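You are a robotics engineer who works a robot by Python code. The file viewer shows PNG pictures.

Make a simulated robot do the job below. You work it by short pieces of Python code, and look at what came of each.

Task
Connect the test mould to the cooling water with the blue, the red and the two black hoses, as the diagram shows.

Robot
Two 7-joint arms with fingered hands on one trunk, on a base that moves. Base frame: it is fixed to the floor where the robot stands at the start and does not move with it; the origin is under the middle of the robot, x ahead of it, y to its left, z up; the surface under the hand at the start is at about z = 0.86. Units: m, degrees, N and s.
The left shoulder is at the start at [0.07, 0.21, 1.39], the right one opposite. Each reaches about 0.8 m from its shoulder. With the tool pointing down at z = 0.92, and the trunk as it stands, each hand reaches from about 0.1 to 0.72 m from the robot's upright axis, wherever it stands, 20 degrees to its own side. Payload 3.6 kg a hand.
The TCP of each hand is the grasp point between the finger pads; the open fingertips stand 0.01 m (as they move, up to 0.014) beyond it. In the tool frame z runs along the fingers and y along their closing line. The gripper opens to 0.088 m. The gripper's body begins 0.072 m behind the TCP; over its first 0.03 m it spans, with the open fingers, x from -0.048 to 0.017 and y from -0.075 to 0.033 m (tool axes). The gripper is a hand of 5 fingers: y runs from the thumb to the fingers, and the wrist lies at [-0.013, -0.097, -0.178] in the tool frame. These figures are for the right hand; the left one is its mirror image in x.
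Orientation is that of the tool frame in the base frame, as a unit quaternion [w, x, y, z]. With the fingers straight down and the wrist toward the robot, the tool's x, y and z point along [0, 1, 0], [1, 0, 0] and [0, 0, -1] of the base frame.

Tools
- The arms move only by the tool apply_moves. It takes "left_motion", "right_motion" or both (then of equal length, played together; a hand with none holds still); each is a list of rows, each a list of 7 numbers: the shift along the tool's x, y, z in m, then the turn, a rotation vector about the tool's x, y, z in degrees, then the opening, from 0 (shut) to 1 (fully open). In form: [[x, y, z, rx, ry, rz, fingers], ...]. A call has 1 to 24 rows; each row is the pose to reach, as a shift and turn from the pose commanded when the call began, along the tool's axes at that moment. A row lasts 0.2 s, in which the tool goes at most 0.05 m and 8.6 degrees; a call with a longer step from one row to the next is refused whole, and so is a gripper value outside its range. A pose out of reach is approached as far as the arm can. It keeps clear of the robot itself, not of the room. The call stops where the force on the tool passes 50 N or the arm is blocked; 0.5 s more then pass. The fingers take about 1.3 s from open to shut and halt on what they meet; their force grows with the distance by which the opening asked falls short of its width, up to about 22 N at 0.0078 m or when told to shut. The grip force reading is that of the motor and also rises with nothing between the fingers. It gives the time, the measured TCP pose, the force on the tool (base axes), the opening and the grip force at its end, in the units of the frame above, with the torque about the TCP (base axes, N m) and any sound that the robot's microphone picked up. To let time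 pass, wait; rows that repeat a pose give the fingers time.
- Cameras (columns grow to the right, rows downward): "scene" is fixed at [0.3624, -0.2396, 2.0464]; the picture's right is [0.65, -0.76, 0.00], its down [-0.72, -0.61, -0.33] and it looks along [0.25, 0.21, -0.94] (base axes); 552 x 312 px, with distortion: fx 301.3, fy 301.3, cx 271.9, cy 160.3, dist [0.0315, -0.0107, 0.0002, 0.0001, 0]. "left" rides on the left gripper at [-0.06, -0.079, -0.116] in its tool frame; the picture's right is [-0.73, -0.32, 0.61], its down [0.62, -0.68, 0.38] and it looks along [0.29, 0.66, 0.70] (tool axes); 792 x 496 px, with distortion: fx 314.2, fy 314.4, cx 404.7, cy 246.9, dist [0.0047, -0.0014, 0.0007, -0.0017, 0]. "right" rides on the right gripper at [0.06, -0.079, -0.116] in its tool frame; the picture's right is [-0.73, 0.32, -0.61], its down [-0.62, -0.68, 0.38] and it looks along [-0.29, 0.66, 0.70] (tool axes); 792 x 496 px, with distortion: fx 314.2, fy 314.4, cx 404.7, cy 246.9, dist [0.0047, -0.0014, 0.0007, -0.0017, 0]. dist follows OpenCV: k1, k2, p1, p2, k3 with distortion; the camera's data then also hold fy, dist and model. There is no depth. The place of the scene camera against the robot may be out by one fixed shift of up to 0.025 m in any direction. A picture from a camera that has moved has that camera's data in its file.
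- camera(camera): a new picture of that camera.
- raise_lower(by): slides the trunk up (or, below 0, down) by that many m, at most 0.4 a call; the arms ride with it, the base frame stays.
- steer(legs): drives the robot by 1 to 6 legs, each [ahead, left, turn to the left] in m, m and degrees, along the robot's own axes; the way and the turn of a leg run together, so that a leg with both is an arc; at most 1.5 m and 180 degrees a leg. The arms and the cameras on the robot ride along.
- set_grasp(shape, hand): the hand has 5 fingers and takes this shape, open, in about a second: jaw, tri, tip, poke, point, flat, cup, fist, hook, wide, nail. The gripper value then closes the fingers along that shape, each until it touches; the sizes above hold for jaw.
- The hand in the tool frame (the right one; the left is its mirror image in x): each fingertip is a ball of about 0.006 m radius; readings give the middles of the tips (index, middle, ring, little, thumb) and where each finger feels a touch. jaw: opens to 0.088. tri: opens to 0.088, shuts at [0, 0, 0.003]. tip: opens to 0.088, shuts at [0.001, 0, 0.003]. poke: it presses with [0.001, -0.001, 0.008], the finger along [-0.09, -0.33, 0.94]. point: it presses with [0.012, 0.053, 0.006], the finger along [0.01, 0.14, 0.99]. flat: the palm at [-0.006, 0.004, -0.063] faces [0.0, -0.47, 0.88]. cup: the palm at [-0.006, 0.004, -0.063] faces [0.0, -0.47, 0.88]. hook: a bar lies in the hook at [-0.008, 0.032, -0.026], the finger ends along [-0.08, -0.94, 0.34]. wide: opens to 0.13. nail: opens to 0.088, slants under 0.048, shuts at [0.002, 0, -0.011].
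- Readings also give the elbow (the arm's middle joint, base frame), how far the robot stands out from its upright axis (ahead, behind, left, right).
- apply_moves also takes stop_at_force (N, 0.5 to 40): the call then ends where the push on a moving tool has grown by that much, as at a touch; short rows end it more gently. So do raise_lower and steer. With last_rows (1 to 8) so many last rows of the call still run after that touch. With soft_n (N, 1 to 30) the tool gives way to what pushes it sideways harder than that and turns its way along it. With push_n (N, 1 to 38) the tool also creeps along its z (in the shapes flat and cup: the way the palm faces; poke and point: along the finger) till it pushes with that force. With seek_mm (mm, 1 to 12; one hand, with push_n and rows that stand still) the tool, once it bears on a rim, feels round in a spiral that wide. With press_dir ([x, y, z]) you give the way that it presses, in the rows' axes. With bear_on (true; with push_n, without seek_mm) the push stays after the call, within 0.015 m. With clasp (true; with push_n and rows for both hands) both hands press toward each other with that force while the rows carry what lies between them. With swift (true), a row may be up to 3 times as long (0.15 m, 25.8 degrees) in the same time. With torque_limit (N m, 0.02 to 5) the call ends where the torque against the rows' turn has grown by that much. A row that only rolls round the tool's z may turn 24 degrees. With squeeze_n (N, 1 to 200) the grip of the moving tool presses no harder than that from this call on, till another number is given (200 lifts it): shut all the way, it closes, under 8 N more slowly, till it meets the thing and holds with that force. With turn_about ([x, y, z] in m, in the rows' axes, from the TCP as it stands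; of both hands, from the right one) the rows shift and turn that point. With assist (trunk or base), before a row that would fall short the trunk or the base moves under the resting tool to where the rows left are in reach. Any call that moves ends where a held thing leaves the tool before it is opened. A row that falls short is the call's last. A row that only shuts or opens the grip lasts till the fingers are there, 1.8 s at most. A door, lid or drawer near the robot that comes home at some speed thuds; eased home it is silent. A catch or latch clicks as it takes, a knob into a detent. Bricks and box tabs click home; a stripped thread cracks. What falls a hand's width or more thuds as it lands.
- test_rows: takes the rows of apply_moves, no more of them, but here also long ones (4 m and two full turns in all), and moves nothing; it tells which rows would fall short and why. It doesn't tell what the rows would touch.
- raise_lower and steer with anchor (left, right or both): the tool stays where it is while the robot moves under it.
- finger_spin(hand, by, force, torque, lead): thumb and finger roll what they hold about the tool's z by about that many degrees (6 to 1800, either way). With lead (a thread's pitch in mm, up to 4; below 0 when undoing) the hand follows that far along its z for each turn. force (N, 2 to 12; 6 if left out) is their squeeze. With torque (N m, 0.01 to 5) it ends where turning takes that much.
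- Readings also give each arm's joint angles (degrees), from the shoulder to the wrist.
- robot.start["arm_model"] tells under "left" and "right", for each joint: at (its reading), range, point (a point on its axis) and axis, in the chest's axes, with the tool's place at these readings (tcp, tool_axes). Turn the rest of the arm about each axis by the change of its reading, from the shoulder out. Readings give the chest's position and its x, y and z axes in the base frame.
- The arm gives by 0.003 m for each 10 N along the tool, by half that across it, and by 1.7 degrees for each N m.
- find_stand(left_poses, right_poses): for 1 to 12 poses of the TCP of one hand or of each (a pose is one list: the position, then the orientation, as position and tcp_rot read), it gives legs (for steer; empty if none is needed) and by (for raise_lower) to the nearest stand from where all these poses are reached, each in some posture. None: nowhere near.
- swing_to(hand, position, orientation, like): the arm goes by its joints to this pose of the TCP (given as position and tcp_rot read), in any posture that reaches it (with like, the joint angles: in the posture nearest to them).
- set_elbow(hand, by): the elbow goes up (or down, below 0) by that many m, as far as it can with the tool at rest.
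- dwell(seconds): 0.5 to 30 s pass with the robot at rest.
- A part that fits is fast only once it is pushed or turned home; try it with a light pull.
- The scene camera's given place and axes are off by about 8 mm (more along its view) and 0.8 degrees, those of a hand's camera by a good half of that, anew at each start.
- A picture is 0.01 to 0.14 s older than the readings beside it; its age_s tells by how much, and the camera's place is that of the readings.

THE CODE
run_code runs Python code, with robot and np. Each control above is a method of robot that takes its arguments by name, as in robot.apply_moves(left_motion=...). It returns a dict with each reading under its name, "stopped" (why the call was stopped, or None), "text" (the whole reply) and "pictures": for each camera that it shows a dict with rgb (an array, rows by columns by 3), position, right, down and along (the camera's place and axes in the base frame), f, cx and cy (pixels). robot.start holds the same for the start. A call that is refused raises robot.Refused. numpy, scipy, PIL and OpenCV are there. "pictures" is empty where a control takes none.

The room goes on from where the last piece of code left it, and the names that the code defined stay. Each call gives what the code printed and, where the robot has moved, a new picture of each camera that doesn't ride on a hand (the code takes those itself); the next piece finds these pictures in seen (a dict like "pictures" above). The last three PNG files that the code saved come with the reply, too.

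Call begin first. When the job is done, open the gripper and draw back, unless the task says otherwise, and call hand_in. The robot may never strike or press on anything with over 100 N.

Request:
begin()

```text
The code runs in /workdir/runs/start0.
t: 0.0
left_position: [0.5152, 0.2632, 0.9823]
left_tcp_rot: [0.0, 0.707, 0.707, 0.0]
left_force: [-0.3, 0.1, -0.5]
left_ft_torque: [0.01, 0.01, 0.01]
left_grip_width: 0.0877
left_grip_force: 0.0
left_shape: jaw
left_fingertips: [[-0.0052, 0.0495, 0.0021], [0.0088, 0.0499, 0.0036], [0.0228, 0.0507, -0.0001], [0.0357, 0.0477, -0.0155], [-0.0001, -0.0496, 0.0013]]
left_joint angles: [7.7, 27.8, -12.5, 102.8, 18.3, -67.5, 18.3]
left_elbow: [0.1353, 0.3465, 1.1216]
right_position: [0.5562, -0.2027, 1.2444]
right_tcp_rot: [-0.001, 0.707, 0.707, 0.0]
right_force: [0.2, -0.1, 0.1]
right_ft_torque: [-0.01, 0.0, 0.0]
right_grip_width: 0.0876
right_grip_force: 0.2
right_shape: jaw
right_fingertips: [[0.0055, 0.049, 0.0014], [-0.0087, 0.0498, 0.0029], [-0.0231, 0.0496, -0.0008], [-0.0363, 0.0477, -0.0157], [0.0001, -0.0496, 0.0016]]
right_joint angles: [84.8, 53.6, -77.3, 110.9, 59.1, -78.5, 57.8]
right_elbow: [0.2742, -0.4407, 1.3764]
trunk travel left (down, up): [-0.926, 0.014]
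robot x, y, heading: [-0.0043, 0.0011, 0.2]
stands out: [0.62, 0.267, 0.418, 0.51]
chest position: [0.0034, -0.0006, 1.3899]
chest axes: [[1.0, 0.0, -0.0025], [0.0, 1.0, 0.0001], [0.0025, -0.0001, 1.0]]
at 0 s; pictures: scene
```

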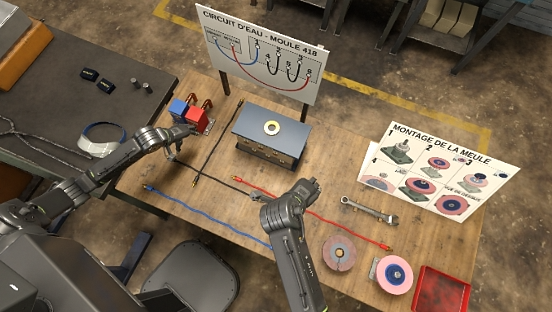

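```python
from PIL import Image
import cv2, json
print(robot.start.keys())
print(robot.start['arm_model'])
def save(p,name,scale=1,crop=None):
    a=p['rgb'] if isinstance(p,dict) else p
    if crop: a=a[crop[1]:crop[3],crop[0]:crop[2]]
    im=Image.fromarray(np.ascontiguousarray(a))
    if scale!=1: im=im.resize((int(im.width*scale),int(im.height*scale)),Image.LANCZOS)
    im.save(name)
def cam(c):
    return robot.camera(camera=c)['pictures'][c]
S=cam('scene');L=cam('left');R=cam('right')
save(S,'s.png',3);save(L,'l.png',1.5);save(R,'r.png',1.5)
print({k:v for k,v in L.items() if k!='rgb'})
print({k:v for k,v in S.items() if k!='rgb'})
```

```text
dict_keys(['stopped', 'text', 't', 'left_position', 'left_tcp_rot', 'left_force', 'left_ft_torque', 'left_grip_width', 'left_grip_force', 'left_shape', 'left_fingertips', 'left_joint angles', 'left_elbow', 'right_position', 'right_tcp_rot', 'right_force', 'right_ft_torque', 'right_grip_width', 'right_grip_force', 'right_shape', 'right_fingertips', 'right_joint angles', 'right_elbow', 'trunk travel left (down, up)', 'robot x, y, heading', 'stands out', 'chest position', 'chest axes', 'pictures', 'arm_model'])
{'left': {'at': [7.7, 27.79, -12.48, 102.78, 18.32, -67.53, 18.28], 'range': [[-66.0, 170.0], [-23.0, 147.0], [-147.0, 147.0], [2.0, 144.0], [-164.0, 164.0], [-81.0, 81.0], [-172.0, 172.0]], 'point': [[0.0665, 0.1425, 0.0003], [0.0665, 0.2105, 0.0003], [0.0776, 0.2534, -0.0804], [0.1321, 0.3479, -0.2676], [0.2285, 0.3329, -0.2712], [0.4126, 0.2755, -0.2263], [0.4459, 0.2755, -0.2701]], 'axis': [[0.0, -1.0, 0.0001], [0.9906, 0.0, 0.1365], [-0.1207, -0.4661, 0.8765], [-0.152, -0.8638, -0.4803], [-0.9299, 0.2896, -0.2265], [-0.2496, -0.9496, -0.1896], [-0.605, 0.0001, 0.7962]], 'slides': [False, False, False, False, False,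 False, False], 'tcp': [0.5102, 0.2629, -0.4037], 'tool_axes': [[-0.0001, 1.0, -0.0002], [1.0, 0.0001, 0.004], [0.004, -0.0002, -1.0]]}, 'right': {'at': [84.77, 53.6, -77.27, 110.94, 59.1, -78.51, 57.78], 'range': [[-66.0, 170.0], [-23.0, 147.0], [-147.0, 147.0], [2.0, 144.0], [-164.0, 164.0], [-81.0, 81.0], [-172.0, 172.0]], 'point': [[0.0665, -0.1422, 0.0003], [0.0665, -0.2101, 0.0003], [0.1209, -0.2842, -0.0045], [0.2711, -0.4402, -0.0114], [0.3456, -0.3789, 0.0035], [0.4521, -0.2149, 0.0349], [0.4853, -0.2148, -0.0089]], 'axis': [[0.0, -1.0, 0.0001], [-0.0886, -0.0001, -0.9961], [0.591, -0.8049, -0.0525], [-0.0902, -0.1306, 0.9873], [0.5375, 0.8282, 0.1586], [0.6731, -0.5347, 0.511], [0.6049, 0.0005, -0.7963]], 'slides': [False, False, False, False, False, False, False], 'tcp': [0.5496, -0.2021, -0.1425], 'tool_axes': [[0.0011, 1.0, 0.0014], [1.0, -0.0011, 0.0038], [0.0038, 0.0014, -1.0]]}}
{'position': array([0.4372, 0.2029, 1.1003]), 'right': array([-0.3233, -0.7263, -0.6066]), 'down': array([-0.6813,  0.6236, -0.3835]), 'along': array([ 0.6568,  0.2893, -0.6964]), 'f': 314.2, 'cx': 404.7, 'cy': 246.9, 'fy': 314.4, 'dist': array([ 0.0047, -0.0014,  0.0007, -0.0017,  0.    ]), 'model': 'radial', 'age_s': 0.053}
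{'position': array([ 0.3624, -0.2396,  2.0464]), 'right': array([ 0.646 , -0.7633,  0.    ]), 'down': array([-0.7203, -0.6096, -0.331 ]), 'along': array([ 0.2527,  0.2139, -0.9436]), 'f': 301.3, 'cx': 271.9, 'cy': 160.3, 'fy': 301.3, 'dist': array([ 0.0315, -0.0107,  0.0002,  0.0001,  0.    ]), 'model': 'radial', 'age_s': 0.047}
at 0 s; pictures: s.png, l.png, r.png
```

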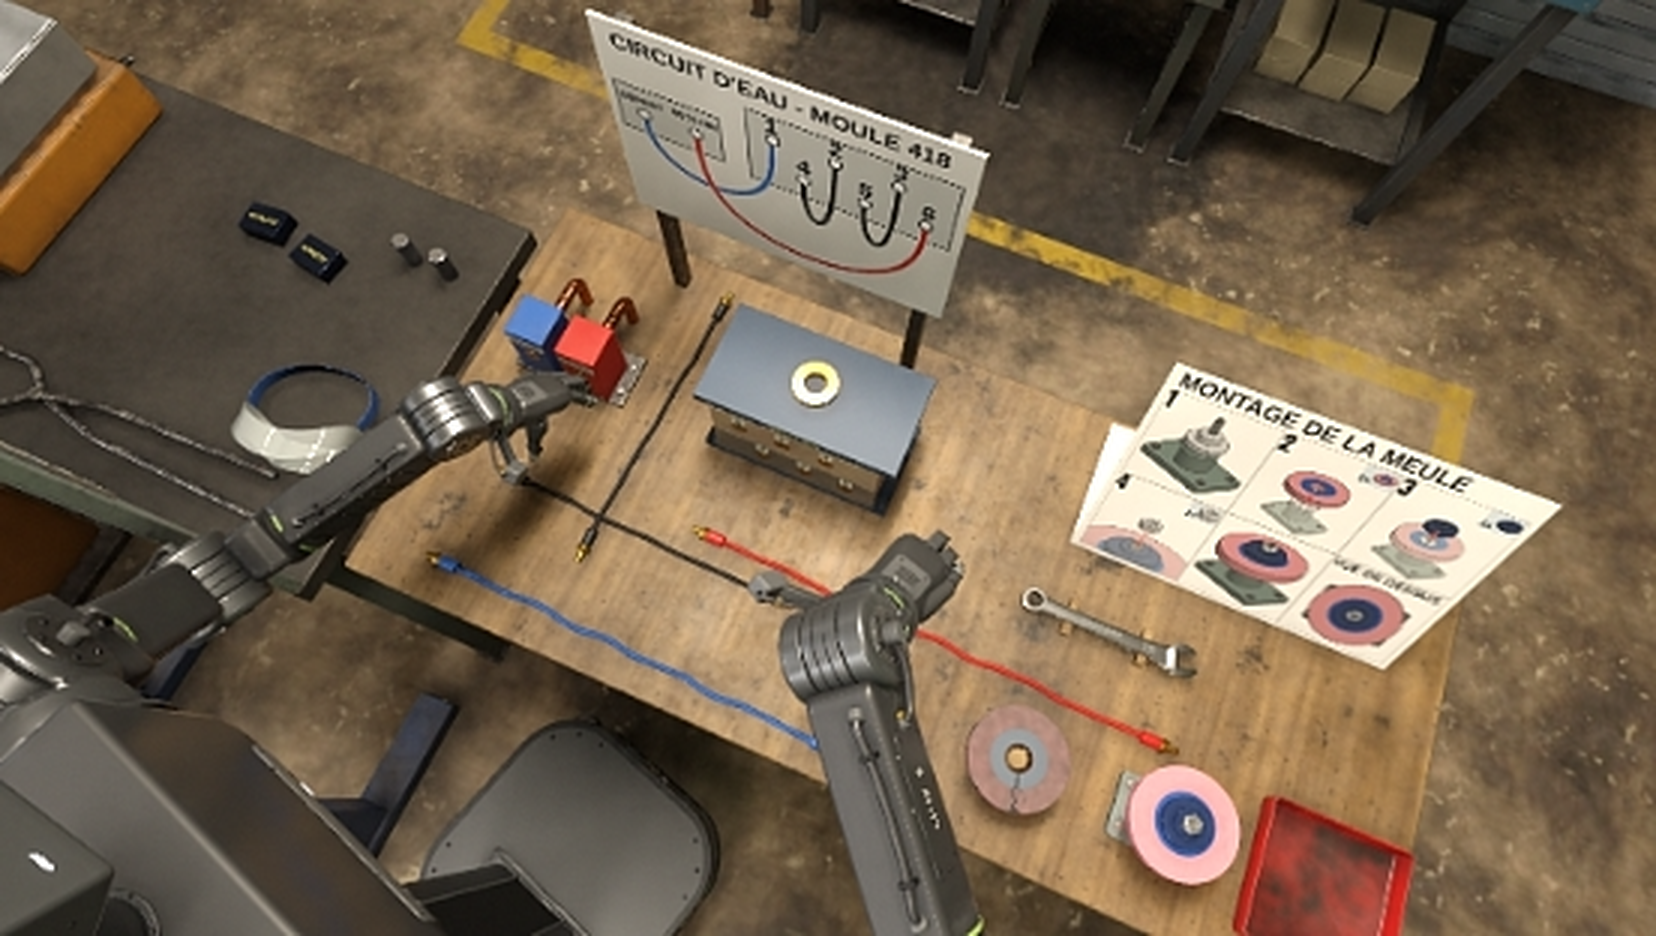

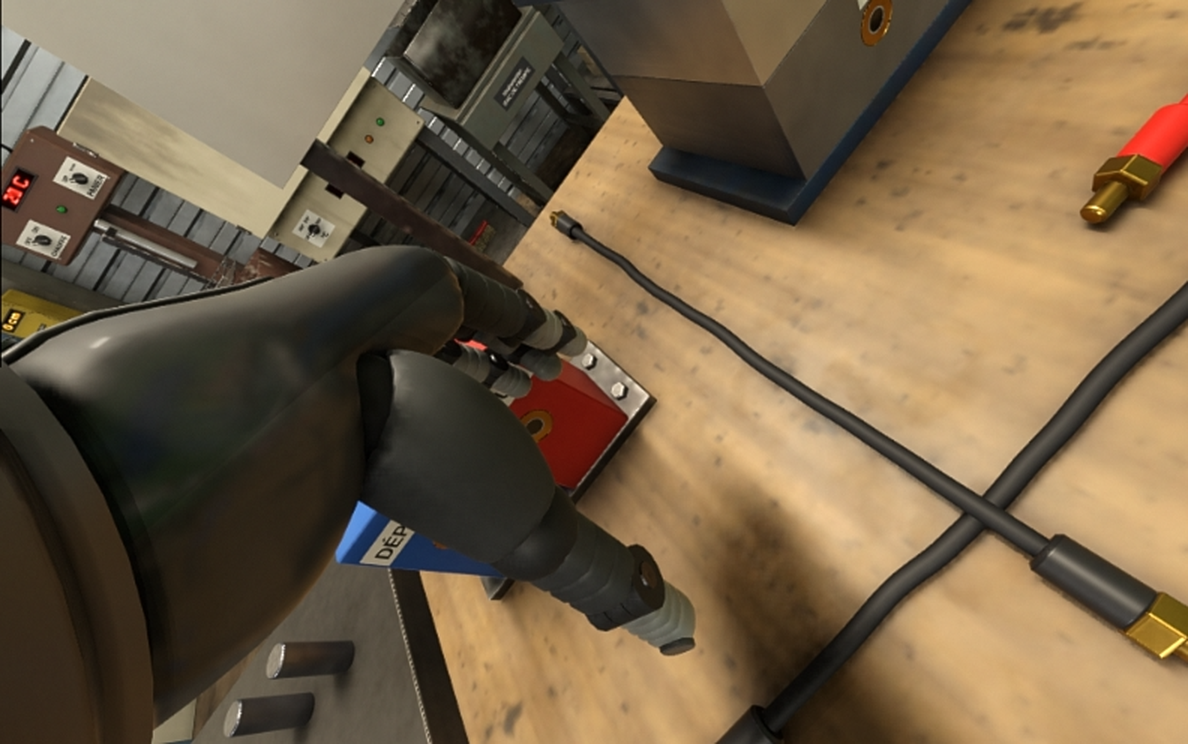

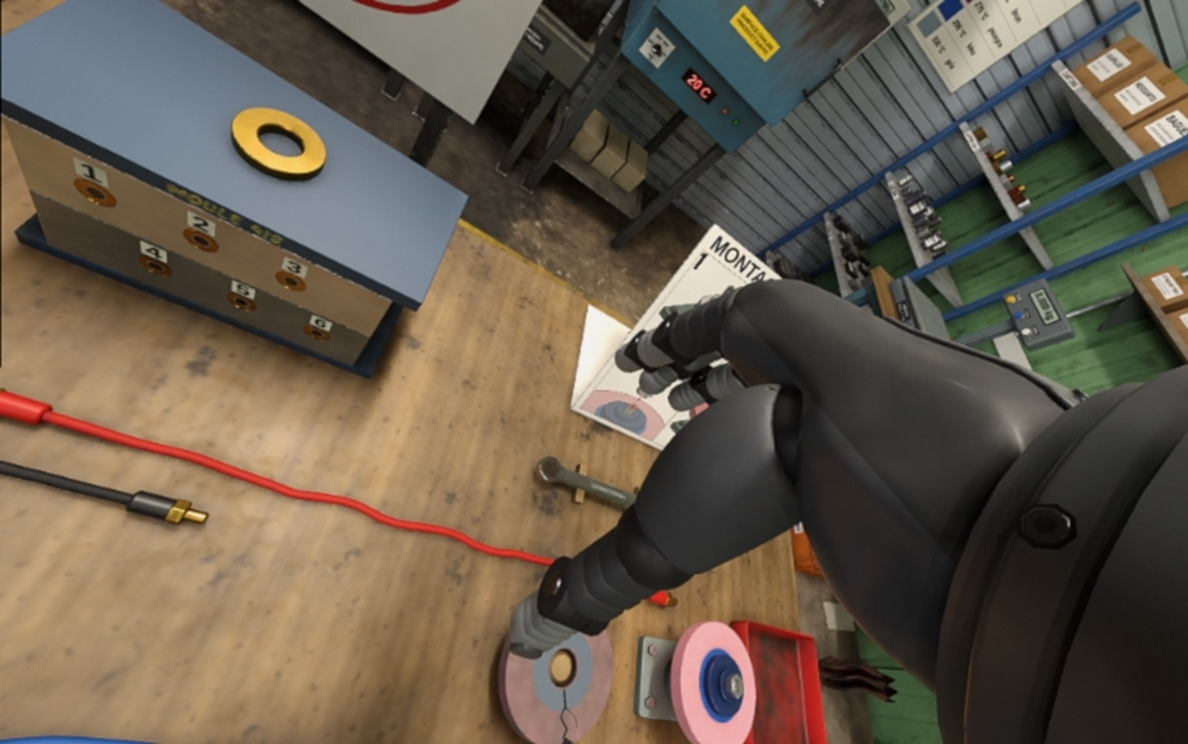

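```python
from scipy.spatial.transform import Rotation as Rot, Slerp
np.set_printoptions(precision=4,suppress=True,linewidth=160)
def K(p): return np.array([[p['f'],0,p['cx']],[0,p.get('fy',p['f']),p['cy']],[0,0,1.]])
def CR(p): return np.array([p['right'],p['down'],p['along']]).T
def ray(p,u,v):
    x=cv2.undistortPoints(np.array([[[u,v]]],float),K(p),np.array(p['dist'],float))[0,0]
    d=CR(p)@np.array([x[0],x[1],1.]);return np.array(p['position']),d/np.linalg.norm(d)
def onz(p,u,v,z=0.86):
    o,d=ray(p,u,v);return o+d*(z-o[2])/d[2]
def onplane(p,u,v,P,n):
    o,d=ray(p,u,v);n=np.array(n);return o+d*((np.array(P)-o)@n)/(d@n)
def proj(p,X):
    X=np.atleast_2d(X).astype(float);Y=(X-p['position'])@CR(p)
    return cv2.projectPoints(Y,np.zeros(3),np.zeros(3),K(p),np.array(p['dist'],float))[0][:,0]
def tri(obs):
    A=np.zeros((3,3));b=np.zeros(3);rs=[]
    for p,u,v in obs:
        o,d=ray(p,u,v);M=np.eye(3)-np.outer(d,d);A+=M;b+=M@o;rs.append((o,M))
    X=np.linalg.solve(A,b)
    return X,np.array([np.linalg.norm(M@(X-o)) for o,M in rs])
def q2R(q): return Rot.from_quat([q[1],q[2],q[3],q[0]]).as_matrix()
def R2q(Rm):
    q=Rot.from_matrix(Rm).as_quat();return [q[3],q[0],q[1],q[2]]
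for n,(u,v) in dict(blueL=(432,556),blueLb=(460,570),blk1a=(580,560),blk1b=(728,297),redL=(697,530),redR=(1178,750),blk2=(520,480),tblFL=(345,562),tblBL=(572,208),mouldbase_l=(706,442),mouldbase_r=(883,515),postL=(683,285),postR=(910,365),manif=(622,405),disc=(1018,760),wheel=(1120,800),wrench=(1030,600)).items():
    print(n,onz(S,u/3,v/3,0.865))
print('port1',tri([(S,738/3,424/3),(R,95/1.5,192/1.5)]))
print('port2',tri([(S,781/3,442/3),(R,200/1.5,240/1.5)]))
print('port3',tri([(S,826/3,461/3),(R,291/1.5,279/1.5)]))
print('port4',tri([(S,760/3,450/3),(R,155/1.5,266/1.5)]))
print('port5',tri([(S,803/3,468/3),(R,242/1.5,301/1.5)]))
print('port6',tri([(S,846/3,486/3),(R,317/1.5,333/1.5)]))
print('port1',tri([(L,877/1.5,20/1.5),(R,95/1.5,192/1.5)]))
print('corner',tri([(L,795/1.5,225/1.5),(R,18/1.5,240/1.5)]))
print('redtip',tri([(L,1092/1.5,214/1.5),(S,697/3,530/3)]))
save(S,'s.png',8,(190,0,340,110))
```

```text
blueL [0.2656 0.3515 0.865 ]
blueLb [0.2765 0.3088 0.865 ]
blk1a [0.3888 0.1968 0.865 ]
blk1b [0.816  0.3154 0.865 ]
redL [0.5207 0.1056 0.865 ]
redR [ 0.6992 -0.5458  0.865 ]
blk2 [0.416  0.3408 0.865 ]
tblFL [0.1861 0.4331 0.865 ]
tblBL [0.7764 0.6029 0.865 ]
mouldbase_l [0.6234 0.1833 0.865 ]
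mouldbase_r [ 0.7005 -0.0739  0.865 ]
postL [0.7876 0.3804 0.865 ]
postR [0.9029 0.0389 0.865 ]
manif [0.588  0.3129 0.865 ]
disc [ 0.5604 -0.4018  0.865 ]
wheel [ 0.6034 -0.5238  0.865 ]
wrench [ 0.7344 -0.2956  0.865 ]
port1 (array([0.6744, 0.14  , 0.9122]), array([0.0177, 0.0177]))
port2 (array([0.6808, 0.0644, 0.9425]), array([0.0193, 0.0193]))
port3 (array([ 0.6747, -0.0136,  1.001 ]), array([0.0184, 0.0184]))
port4 (array([0.6836, 0.1102, 0.8388]), array([0.0203, 0.0203]))
port5 (array([0.6756, 0.0226, 0.9147]), array([0.0202, 0.0202]))
port6 (array([ 0.6661, -0.0496,  0.9817]), array([0.0178, 0.0178]))
port1 (array([0.6504, 0.0891, 0.955 ]), array([0.0181, 0.0181]))
corner (array([0.6432, 0.1473, 0.868 ]), array([0.0025, 0.0025]))
redtip (array([0.5198, 0.0949, 0.9091]), array([0.0053, 0.0053]))
at 0 s; pictures: s.png
```

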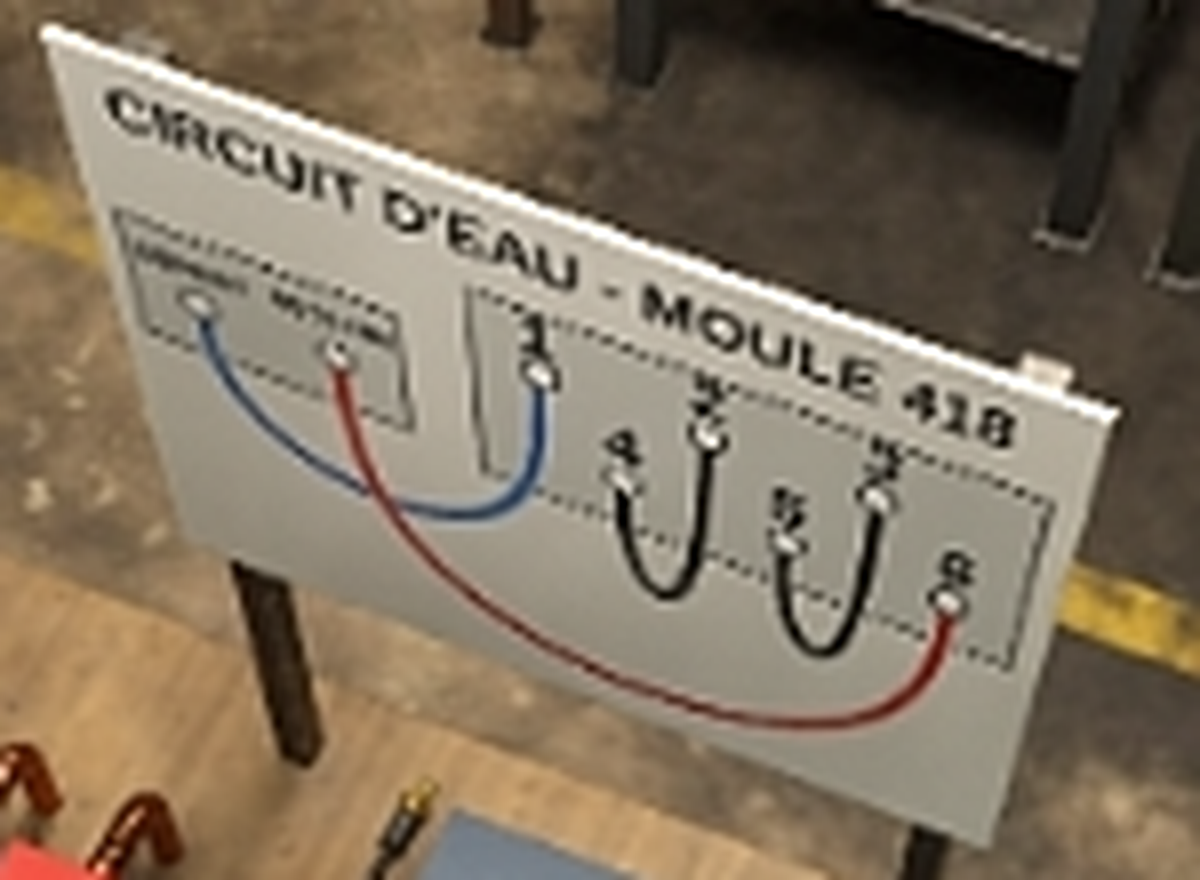

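```python
ST=dict(robot.start)
GR={'left':1.0,'right':1.0}
def upd(r):
    for k,v in r.items():
        if k!='pictures': ST[k]=v
    return r
def pose(h): return np.array(ST[h+'_position'],float),q2R(ST[h+'_tcp_rot'])
def brief(h):
    print(h,'p',ST[h+'_position'],'F',ST[h+'_force'],'T',ST[h+'_ft_torque'],'w',ST[h+'_grip_width'],'gf',ST[h+'_grip_force'],'j',ST[h+'_joint angles'],'stop',ST['stopped'])
def mkrows(h,wps,step=0.035,astep=7.0,g=None,n=None):
    p0,R0=pose(h);rows=[];pa,Ra=p0,R0
    g=GR[h] if g is None else g
    for pb,Rb in wps:
        pb=pa if pb is None else np.array(pb,float);Rb=Ra if Rb is None else Rb
        ang=np.degrees(Rot.from_matrix(Ra.T@Rb).magnitude())
        k=n or max(1,int(np.ceil(max(np.linalg.norm(pb-pa)/step,ang/astep))))
        rv=Rot.from_matrix(Ra.T@Rb).as_rotvec()
        for i in range(1,k+1):
            p=pa+(pb-pa)*i/k;Rm=Ra@Rot.from_rotvec(rv*i/k).as_matrix()
            rows.append(list(R0.T@(p-p0))+list(np.degrees(Rot.from_matrix(R0.T@Rm).as_rotvec()))+[g])
        pa,Ra=pb,Rb
    return [[float(x) for x in r] for r in rows]
def rebase(rows,base):
    Rb=Rot.from_rotvec(np.radians(base[3:6]));out=[]
    for r in rows:
        out.append([float(x) for x in list(Rb.inv().apply(np.array(r[:3])-base[:3]))+list(np.degrees((Rb.inv()*Rot.from_rotvec(np.radians(r[3:6]))).as_rotvec()))]+[r[6]])
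    return out
def path(h,wps,g=None,step=0.035,astep=7.0,**kw):
    rows=mkrows(h,wps,step,astep,g)
    if g is not None: GR[h]=g
    while rows:
        c=rows[:24];r=upd(robot.apply_moves(**{h+'_motion':c},**kw))
        if r['stopped']: print('STOPPED',r['stopped']);break
        rows=rebase(rows[24:],c[-1])
    pe=wps[-1][0]
    if pe is not None:
        e=np.linalg.norm(pose(h)[0]-pe)
        if e>0.004: print('off by',round(e,4))
    return r
def go(h,p=None,R=None,**kw): return path(h,[(p,R)],**kw)
def test(h,wps):
    rows=mkrows(h,wps,0.08,15)
    if len(rows)>24: rows=mkrows(h,wps,n=24//len(wps))
    return robot.test_rows(**{h+'_motion':rows})['text']
def Rz(a): return Rot.from_euler('z',a,degrees=True).as_matrix()
def Ry(a): return Rot.from_euler('y',a,degrees=True).as_matrix()
def Rx(a): return Rot.from_euler('x',a,degrees=True).as_matrix()
RD=np.array([[0,1,0],[1,0,0],[0,0,-1.]])
VIEWS={'left':[],'right':[]}
def shot(h):
    r=robot.camera(camera=h);p=r['pictures'][h]
    if h+'_position' in r: upd(r)
    p['tp'],p['tR']=pose(h);p['hand']=h;VIEWS[h].append(p);return p
r=robot.camera(camera='left');print(r['text']);print(r.keys())
L['tp'],L['tR']=pose('left');R['tp'],R['tR']=pose('right');VIEWS['left'].append(L);VIEWS['right'].append(R)
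go('left',[0.44,0.33,1.15]);brief('left')
L1=shot('left');save(L1,'l.png',1.5)
Rv=Rz(25)@Ry(-20)@RD
print(test('right',[([0.52,-0.13,1.08],Rv)]))
```

```text
taken
dict_keys(['stopped', 'text', 'taken', 'pictures'])
STOPPED stopped in row 3 (left hand): the arm was blocked (forearm on something outside); the commanded pose is now the measured one
off by 0.1722
left p [0.505, 0.2708, 1.0019] F [-0.1, -0.3, 0.7] T [0.01, -0.01, 0.01] w 0.0874 gf 0.1 j [6.5, 29.7, -10.7, 107.1, 20.1, -70.5, 18.7] stop stopped in row 3 (left hand): the arm was blocked (forearm on something outside); the commanded pose is now the measured one
every row is in reach
right fingertips at the last pose, as now bent (base frame): [[0.559, -0.105, 1.095], [0.566, -0.117, 1.095], [0.571, -0.131, 1.097], [0.569, -0.145, 1.112], [0.476, -0.149, 1.062]]
at 1 s; pictures: scene, l.png
```

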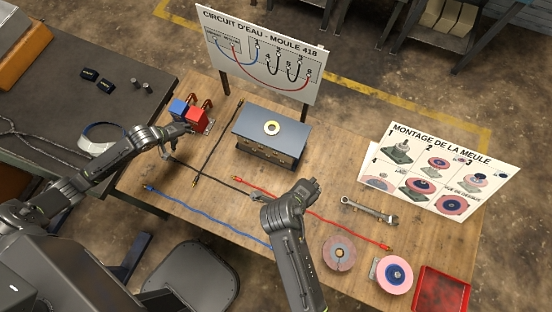

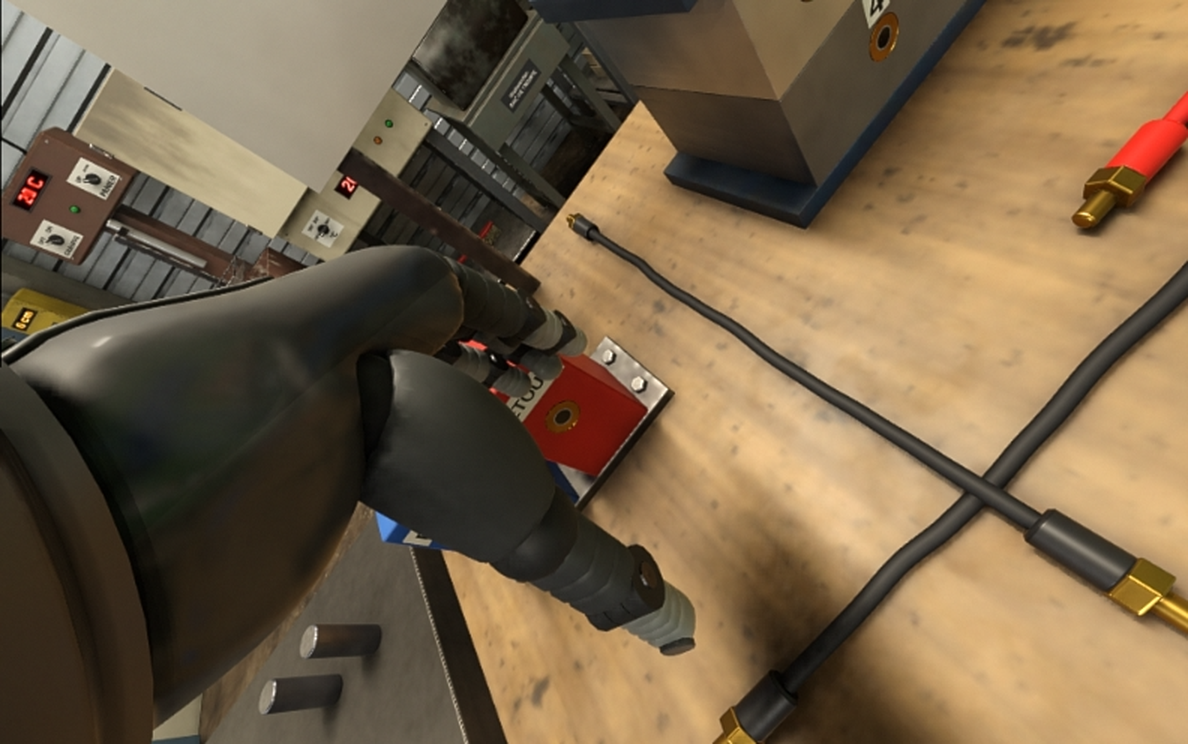

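```python
print(ST['text'])
S2=seen['scene']
a=np.hstack([S['rgb'][60:260,0:240],S2['rgb'][60:260,0:240]])
save(a,'s.png',4)
for X in [ST['left_elbow'],ST['left_position'],[0.07,0.21,1.39],[0.418,0.275,1.18]]: print(proj(S2,X))
print(onz(S,102,139,0.9),onz(S,102,139,1.1))
```

```text
t: 1.0
left_position: [0.505, 0.2708, 1.0019]
left_tcp_rot: [0.0, 0.706, 0.708, 0.0]
left_force: [-0.1, -0.3, 0.7]
left_ft_torque: [0.01, -0.01, 0.01]
left_grip_width: 0.0874
left_grip_force: 0.1
left_shape: jaw
left_fingertips: [[-0.0052, 0.0495, 0.0021], [0.0088, 0.0499, 0.0036], [0.0228, 0.0507, -0.0001], [0.0357, 0.0477, -0.0155], [-0.0001, -0.0496, 0.0013]]
left_joint angles: [6.5, 29.7, -10.7, 107.1, 20.1, -70.5, 18.7]
left_elbow: [0.1298, 0.3561, 1.1261]
right_position: [0.5563, -0.2026, 1.245]
right_tcp_rot: [-0.001, 0.707, 0.707, 0.0]
right_force: [1.0, 0.9, 0.5]
right_ft_torque: [-0.03, -0.03, 0.0]
right_grip_width: 0.0876
right_grip_force: 0.1
right_shape: jaw
right_fingertips: [[0.0055, 0.049, 0.0014], [-0.0087, 0.0498, 0.0029], [-0.0231, 0.0496, -0.0008], [-0.0363, 0.0477, -0.0157], [0.0001, -0.0496, 0.0016]]
right_joint angles: [84.8, 53.6, -77.2, 110.8, 59.2, -78.5, 57.7]
right_elbow: [0.2742, -0.4407, 1.3764]
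left joints allow a turn about the tool's z of: [140.0, -20.0]
the left forearm leant on something, up to 16 N
trunk travel left (down, up): [-0.926, 0.014]
robot x, y, heading: [-0.0043, 0.0011, 0.2]
stands out: [0.62, 0.267, 0.428, 0.511]
chest position: [0.0025, -0.0005, 1.3902]
chest axes: [[1.0, 0.0001, -0.0021], [-0.0001, 1.0, 0.0006], [0.0021, -0.0006, 1.0]]
stops so far: 1
stopped in row 3 (left hand): the arm was blocked (forearm on something outside); the commanded pose is now the measured one
[[ 75.1563 195.7844]]
[[192.4708 142.1133]]
[[ 17.7194 233.8286]]
[[157.2197 138.7875]]
[0.2903 0.6116 0.9   ] [0.3029 0.4631 1.1   ]
at 1 s; pictures: s.png
```

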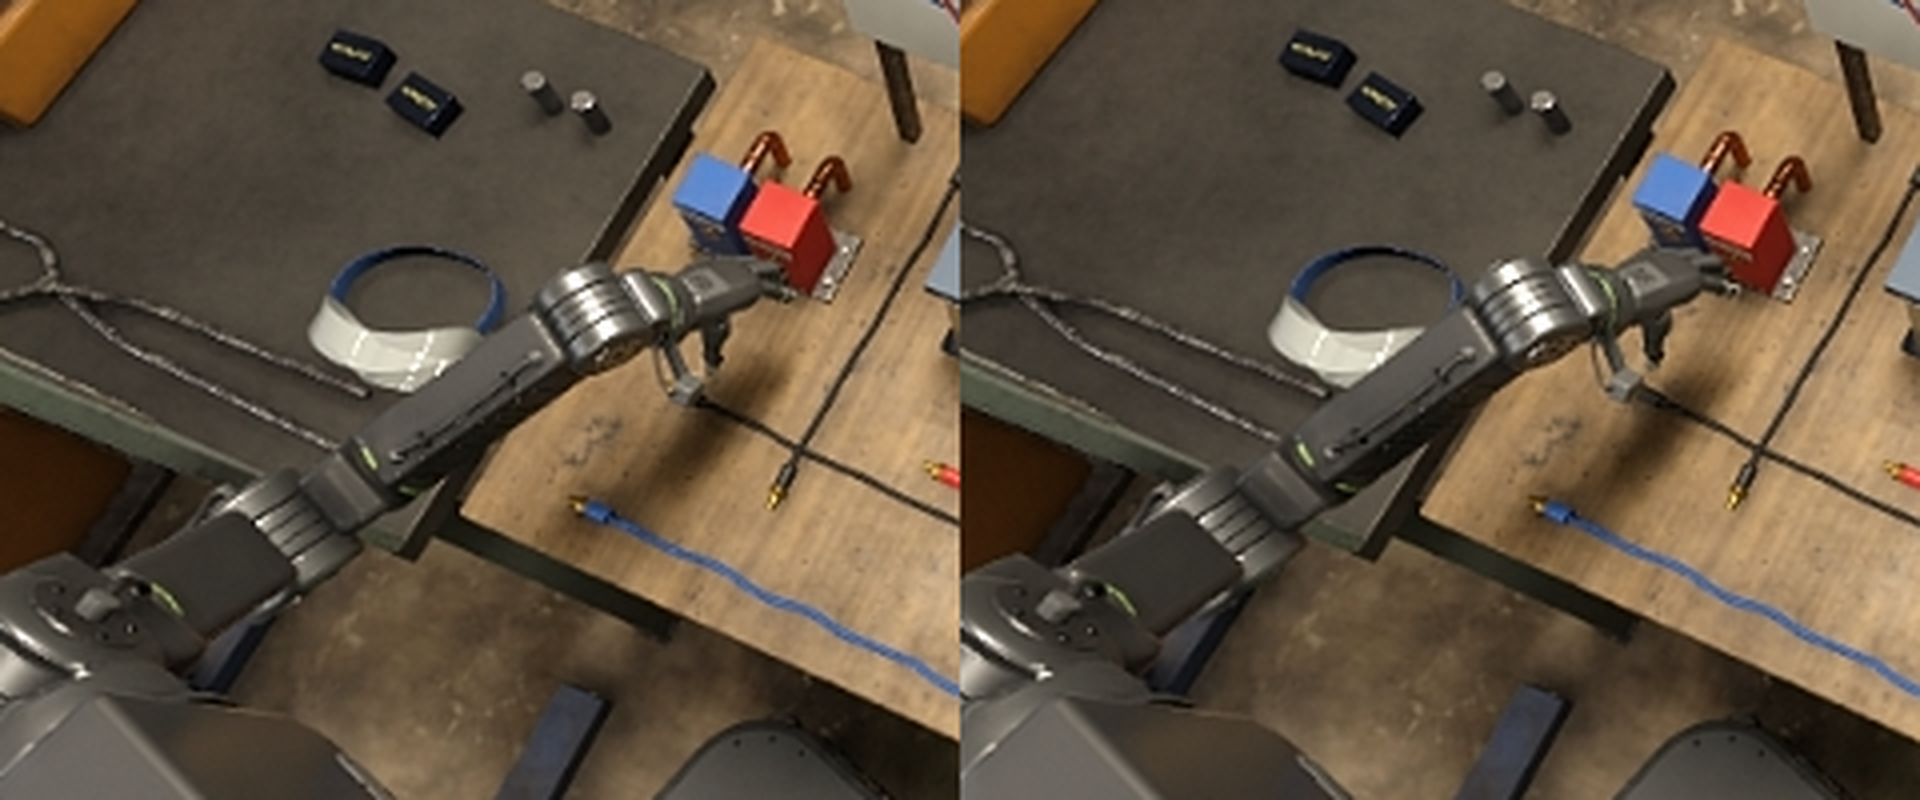

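```python
print(tri([(L,277/1.5,661/1.5),(S,440/3,257/3)]), tri([(L,236/1.5,718/1.5),(S,402/3,242/3)]))
print(tri([(L,277/1.5,661/1.5),(L1,311/1.5,641/1.5)]), tri([(L,236/1.5,718/1.5),(L1,270/1.5,696/1.5)]))
print('pin bottoms',tri([(L,352/1.5,655/1.5),(S,451/3,275/3)]), tri([(L,311/1.5,710/1.5),(S,412/3,260/3)]))
for z in [0.9,0.95,1.0,1.05]:
    print(z,onz(S,412/4,60+555/4,z),onz(S,712/4,60+75/4,z),onz(S,0,60+345/4,z))
```

```text
(array([0.5915, 0.6407, 0.9166]), array([0.0177, 0.0177])) (array([0.5757, 0.7065, 0.9116]), array([0.0186, 0.0186]))
(array([0.6014, 0.6181, 0.9203]), array([0.0001, 0.0001])) (array([0.5919, 0.6963, 0.9109]), array([0.0002, 0.0002]))
pin bottoms (array([0.5949, 0.6515, 0.8539]), array([0.0207, 0.0207])) (array([0.5775, 0.723 , 0.8474]), array([0.0214, 0.0214]))
0.9 [0.1329 0.4129 0.9   ] [0.693  0.5854 0.9   ] [0.0081 0.8948 0.9   ]
0.95 [0.1429 0.3845 0.95  ] [0.6785 0.5494 0.95  ] [0.0236 0.8453 0.95  ]
1.0 [0.1529 0.356  1.    ] [0.6641 0.5134 1.    ] [0.039  0.7958 1.    ]
1.05 [0.1629 0.3276 1.05  ] [0.6497 0.4774 1.05  ] [0.0545 0.7463 1.05  ]
at 1 s; pictures: none, as the robot has not moved
```

```python
Rv=Rz(100)@Ry(-25)@RD
print(test('right',[([0.50,-0.05,1.22],Rv)]))
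```

```text
every row is in reach
right fingertips at the last pose, as now bent (base frame): [[0.486, -0.006, 1.239], [0.499, -0.002, 1.239], [0.513, -0.001, 1.241], [0.527, -0.007, 1.255], [0.506, -0.094, 1.198]]
at 1 s; pictures: scene
```

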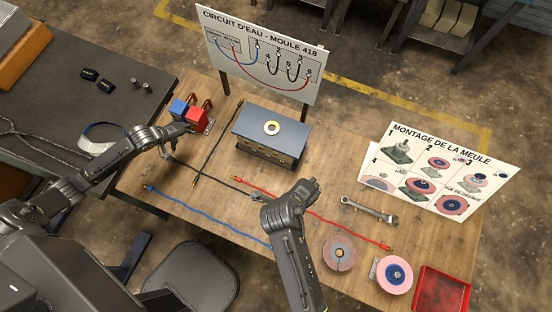

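```python
go('right',[0.50,-0.05,1.22],Rv);brief('right')
R1=shot('right');save(R1,'r.png',2)
```

```text
right p [0.4992, -0.0517, 1.2213] F [0.3, -0.6, 0.3] T [0.02, -0.01, -0.01] w 0.0876 gf 0.0 j [67.9, 40.1, -65.7, 88.9, 126.4, -65.4, -64.3] stop None
at 5 s; pictures: scene, r.png
```

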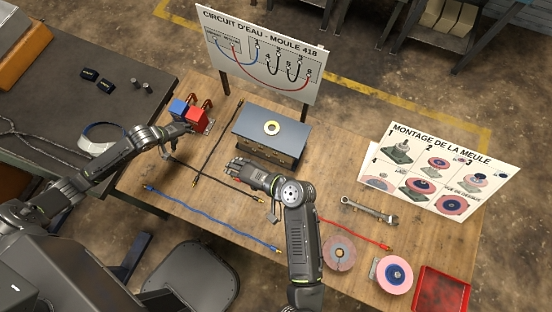

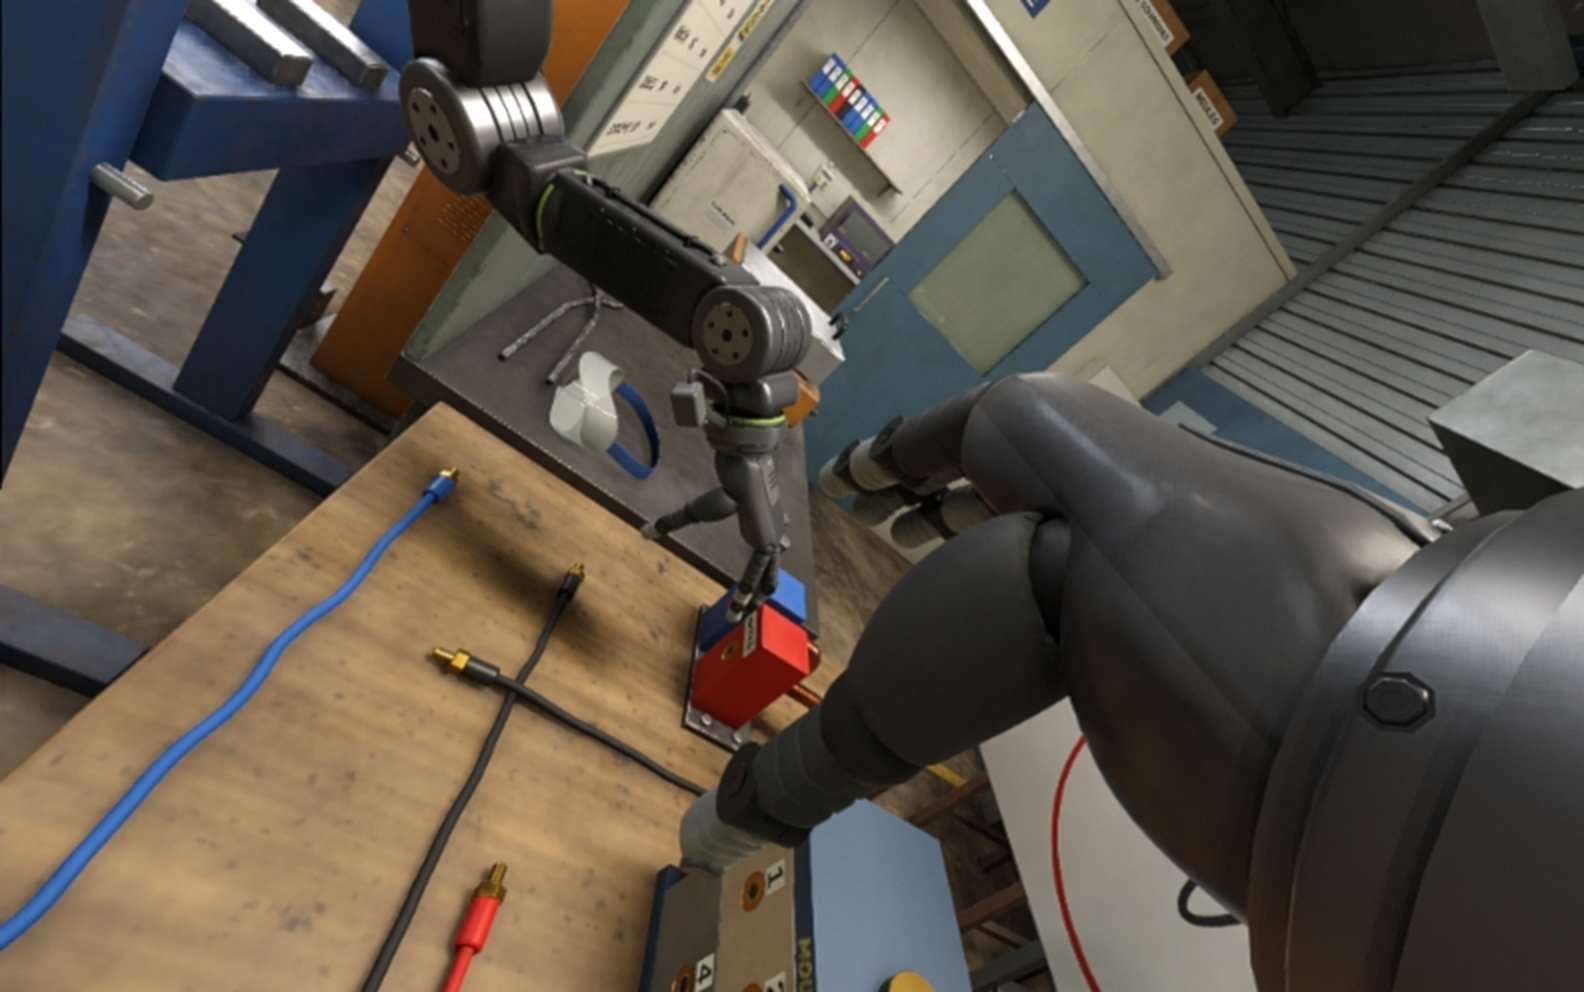

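```python
S=seen['scene']
print('bench corner top',tri([(R1,403/2,355/2),(S,412/4,60+555/4)]))
for z in [0.86,0.88,0.9]: print(z,'panel foot',onz(R1,412/2,358/2,z),onz(R1,530/2,287/2,z),'bench corner',onz(R1,403/2,355/2,z))
print('table corner',onz(R1,441/2,402/2),onz(R1,0,780/2),onz(S,345/3,562/3))
print('blue foot',onz(S,455/3,705/3,0.08),onz(S,422/3,695/3,0.08),onz(S,350/3,860/3,0.08),onz(R1,147/2,648/2,0.08),onz(R1,0,585/2,0.08))
print('base',onz(S,585/3,720/3,0.3),onz(S,718/3,860/3,0.3),onz(S,425/3,870/3,0.3))
save(S,'s.png',3)
```

```text
bench corner top (array([0.1225, 0.4513, 0.8359]), array([0.003, 0.003]))
0.86 panel foot [0.148 0.427 0.86 ] [0.0613 0.7644 0.86  ] bench corner [0.1423 0.4203 0.86  ]
0.88 panel foot [0.1623 0.3991 0.88  ] [0.0796 0.721  0.88  ] bench corner [0.1569 0.3927 0.88  ]
0.9 panel foot [0.1767 0.3712 0.9   ] [0.098  0.6776 0.9   ] bench corner [0.1715 0.3651 0.9   ]
table corner [0.2074 0.404  0.86  ] [ 0.3273 -0.0145  0.86  ] [0.1854 0.436  0.86  ]
blue foot [0.0154 0.4633 0.08  ] [-0.0151  0.5318  0.08  ] [-0.3196  0.3972  0.08  ] [0.0214 0.4957 0.08  ] [-0.1616  0.4452  0.08  ]
base [0.1909 0.1795 0.3   ] [ 0.1733 -0.1722  0.3   ] [-0.17    0.2125  0.3   ]
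at 5 s; pictures: s.png
```

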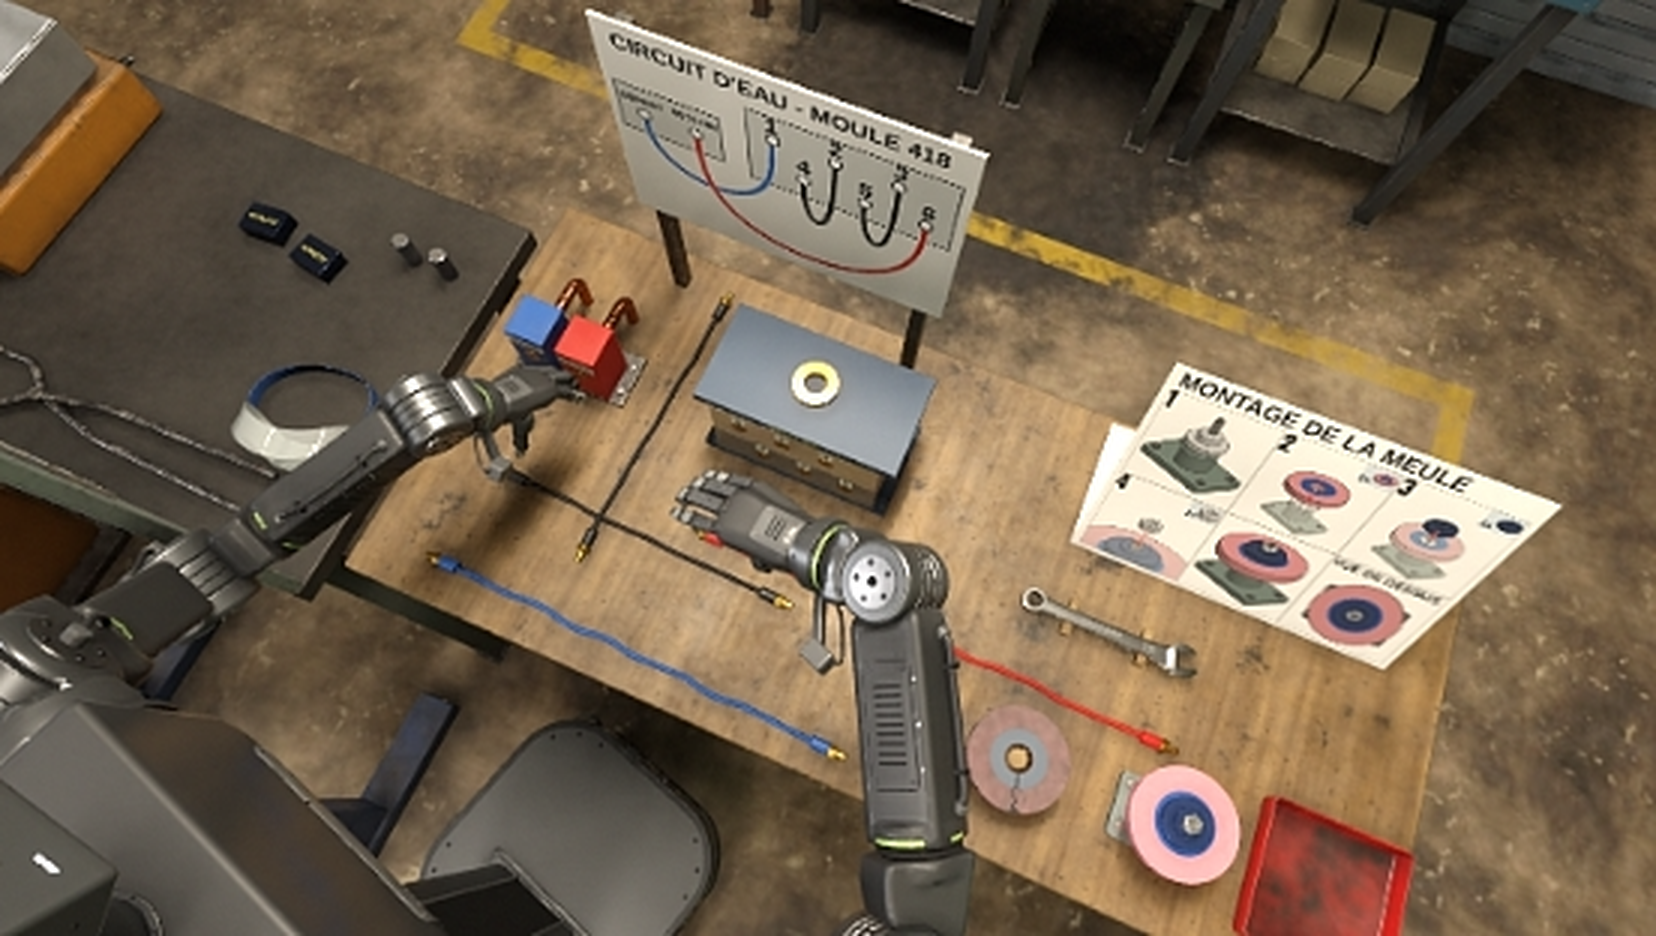

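```python
from scipy.optimize import least_squares
AM=robot.start['arm_model']
def fk(h,q):
    m=AM[h];Rm=np.eye(3);t=np.zeros(3);pts=[]
    for i in range(7):
        a=np.array(m['axis'][i]);a=a/np.linalg.norm(a);p=np.array(m['point'][i])
        pts.append(Rm@p+t)
        Ri=cv2.Rodrigues(a*np.radians(q[i]-m['at'][i]))[0]
        t=Rm@(p-Ri@p)+t;Rm=Rm@Ri
    return Rm@np.array(m['tcp'])+t,Rm@np.array(m['tool_axes']).T,np.array(pts)
def chest(): return np.array(ST['chest position']),np.array(ST['chest axes']).T
for h in ['left','right']:
    c,Rc=chest();p,Rm,pts=fk(h,ST[h+'_joint angles']);print(c+Rc@p,pose(h)[0],np.degrees(Rot.from_matrix((Rc@Rm).T@pose(h)[1]).magnitude()),c+Rc@pts[3],ST[h+'_elbow'])
def ik(h,p,Rm,c,Rc,q0,q3=None):
    lo,hi=np.array(AM[h]['range']).T
    pc=Rc.T@(p-c);Rr=Rc.T@Rm
    def f(q):
        a,b,_=fk(h,q)
        e=list((a-pc)*10)+list(cv2.Rodrigues(b@Rr.T)[0][:,0])
        e+= [0.01*(q[2]-q3)] if q3 is not None else list(1e-4*(q-q0))
        return e
    s=least_squares(f,np.clip(q0,lo+1,hi-1),bounds=(lo,hi),max_nfev=40)
    a,b,pts=fk(h,s.x)
    err=np.linalg.norm(a-pc)+0.1*np.linalg.norm(cv2.Rodrigues(b@Rr.T)[0])
    return s.x,err,(pts@Rc.T+c)
TH=16.7
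RT=Rz(TH)
def T2B(p): return RT@np.array(p,float)
def B2T(p): return np.array(p,float)@RT
def Rgrasp(h,az,tilt=30,roll=0):
    # az: plug direction in the table frame (0 = into the ports, 90 = left); little-finger side toward the plug tip
    R0=Rz(90)@RD if h=='right' else Rz(-90)@RD
    return RT@Rz(az)@Rx(roll)@Ry(-tilt)@R0
print(B2T(Rgrasp('right',0).T),B2T(Rgrasp('left',0).T))
import time
t0=time.time()
poses=[('right','p6',[0.63,-0.24,0.92],0),('right','p1',[0.63,-0.06,0.965],0),('right','redR',[0.51,-0.68,0.87],-90),('right','blueR',[0.36,-0.33,0.87],-90),('left','dep',[0.59,0.24,0.92],0),('left','dep0',[0.53,0.24,0.92],0),('left','p5',[0.63,-0.165,0.92],0),('left','blueL',[0.36,0.23,0.87],90),('left','redL',[0.53,-0.08,0.87],90)]
def evalstand(ub,wb,hd,zc):
    c=T2B([ub,wb,zc]);Rc=Rz(TH+hd)
    for h,n,p,az in poses:
        out=[]
        for q3 in [-60,-35,-10,15]:
            q0=np.array([20,30,q3,80,40,-50,0.])
            q,e,pts=ik(h,T2B(p),Rgrasp(h,az),c,Rc,q0,q3)
            if e<0.004: out.append((q.round().astype(int).tolist(),B2T(pts[3]).round(2).tolist()))
        print(h,n,*out,sep='\n    ')
evalstand(0.04,-0.10,0,1.36);print(time.time()-t0)
```

```text
[0.5038 0.2698 1.0048] [0.5054 0.2705 1.002 ] 0.15613019993783908 [0.1293 0.3572 1.1262] [0.1296, 0.3562, 1.1284]
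[ 0.4959 -0.0495  1.2228] [ 0.4992 -0.0517  1.2213] 0.24175059680206515 [ 0.3081 -0.3882  1.3061] [0.3083, -0.3852, 1.3041]
[[-0.866  0.    -0.5  ]
 [ 0.     1.     0.   ]
 [ 0.5   -0.    -0.866]] [[ 0.866  0.     0.5  ]
 [ 0.    -1.     0.   ]
 [ 0.5   -0.    -0.866]]
right
    p6
    ([42, 33, -60, 69, 86, -37, -90], [0.3, -0.45, 1.17])
    ([31, 24, -35, 69, 69, -51, -94], [0.28, -0.42, 1.13])
    ([25, 10, -10, 69, 52, -65, -103], [0.26, -0.36, 1.1])
    ([26, -6, 15, 69, 32, -76, -117], [0.26, -0.28, 1.1])
right
    p1
    ([45, 12, -60, 69, 55, -43, -60], [0.33, -0.35, 1.16])
    ([34, 2, -35, 69, 42, -55, -74], [0.3, -0.3, 1.12])
    ([28, -14, -10, 69, 25, -65, -91], [0.27, -0.23, 1.11])
right
    redR
    ([25, 62, -60, 65, 10, -25, 45], [0.19, -0.57, 1.22])
    ([12, 56, -35, 65, 15, -27, 24], [0.17, -0.56, 1.19])
    ([5, 45, -10, 65, 17, -30, 0], [0.16, -0.52, 1.14])
    ([6, 30, 15, 65, 17, -35, -29], [0.16, -0.47, 1.1])
right
    blueR
    ([-18, 28, -35, 115, -35, -75, 40], [0.04, -0.44, 1.09])
    ([-30, -1, -10, 115, -43, -54, 12], [-0.02, -0.3, 1.08])
left
    dep
    ([39, 52, -60, 62, 121, -45, -125], [0.25, 0.34, 1.21])
    ([28, 46, -35, 62, 102, -55, -120], [0.23, 0.32, 1.17])
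    ([22, 35, -10, 62, 81, -67, -120], [0.23, 0.28, 1.13])
    ([22, 20, 14, 62, 58, -81, -125], [0.24, 0.22, 1.11])
left
    dep0
    ([30, 63, -60, 79, 124, -37, -124], [0.2, 0.37, 1.23])
    ([16, 56, -35, 79, 106, -46, -117], [0.18, 0.36, 1.19])
    ([8, 43, -10, 79, 87, -61, -115], [0.17, 0.31, 1.14])
    ([8, 23, 15, 79, 65, -81, -120], [0.18, 0.24, 1.09])
left
    p5
    ([44, 5, -60, 56, 56, -37, -67], [0.33, 0.11, 1.15])
    ([34, -4, -35, 56, 42, -47, -80], [0.3, 0.07, 1.12])
    ([29, -16, -10, 56, 26, -54, -95], [0.28, 0.02, 1.12])
left
    blueL
    ([1, 59, -60, 116, -19, -74, 67], [0.12, 0.36, 1.18])
    ([-18, 49, -35, 116, -23, -69, 52], [0.06, 0.33, 1.15])
    ([-30, 26, -10, 116, -27, -57, 26], [-0.01, 0.24, 1.1])
    ([-28, -10, 15, 116, -19, -42, -20], [-0.01, 0.06, 1.08])
left
    redL
    ([15, -14, -35, 65, -48, -73, 36], [0.21, 0.02, 1.08])
2.3500728607177734
at 5 s; pictures: none, as the robot has not moved
```

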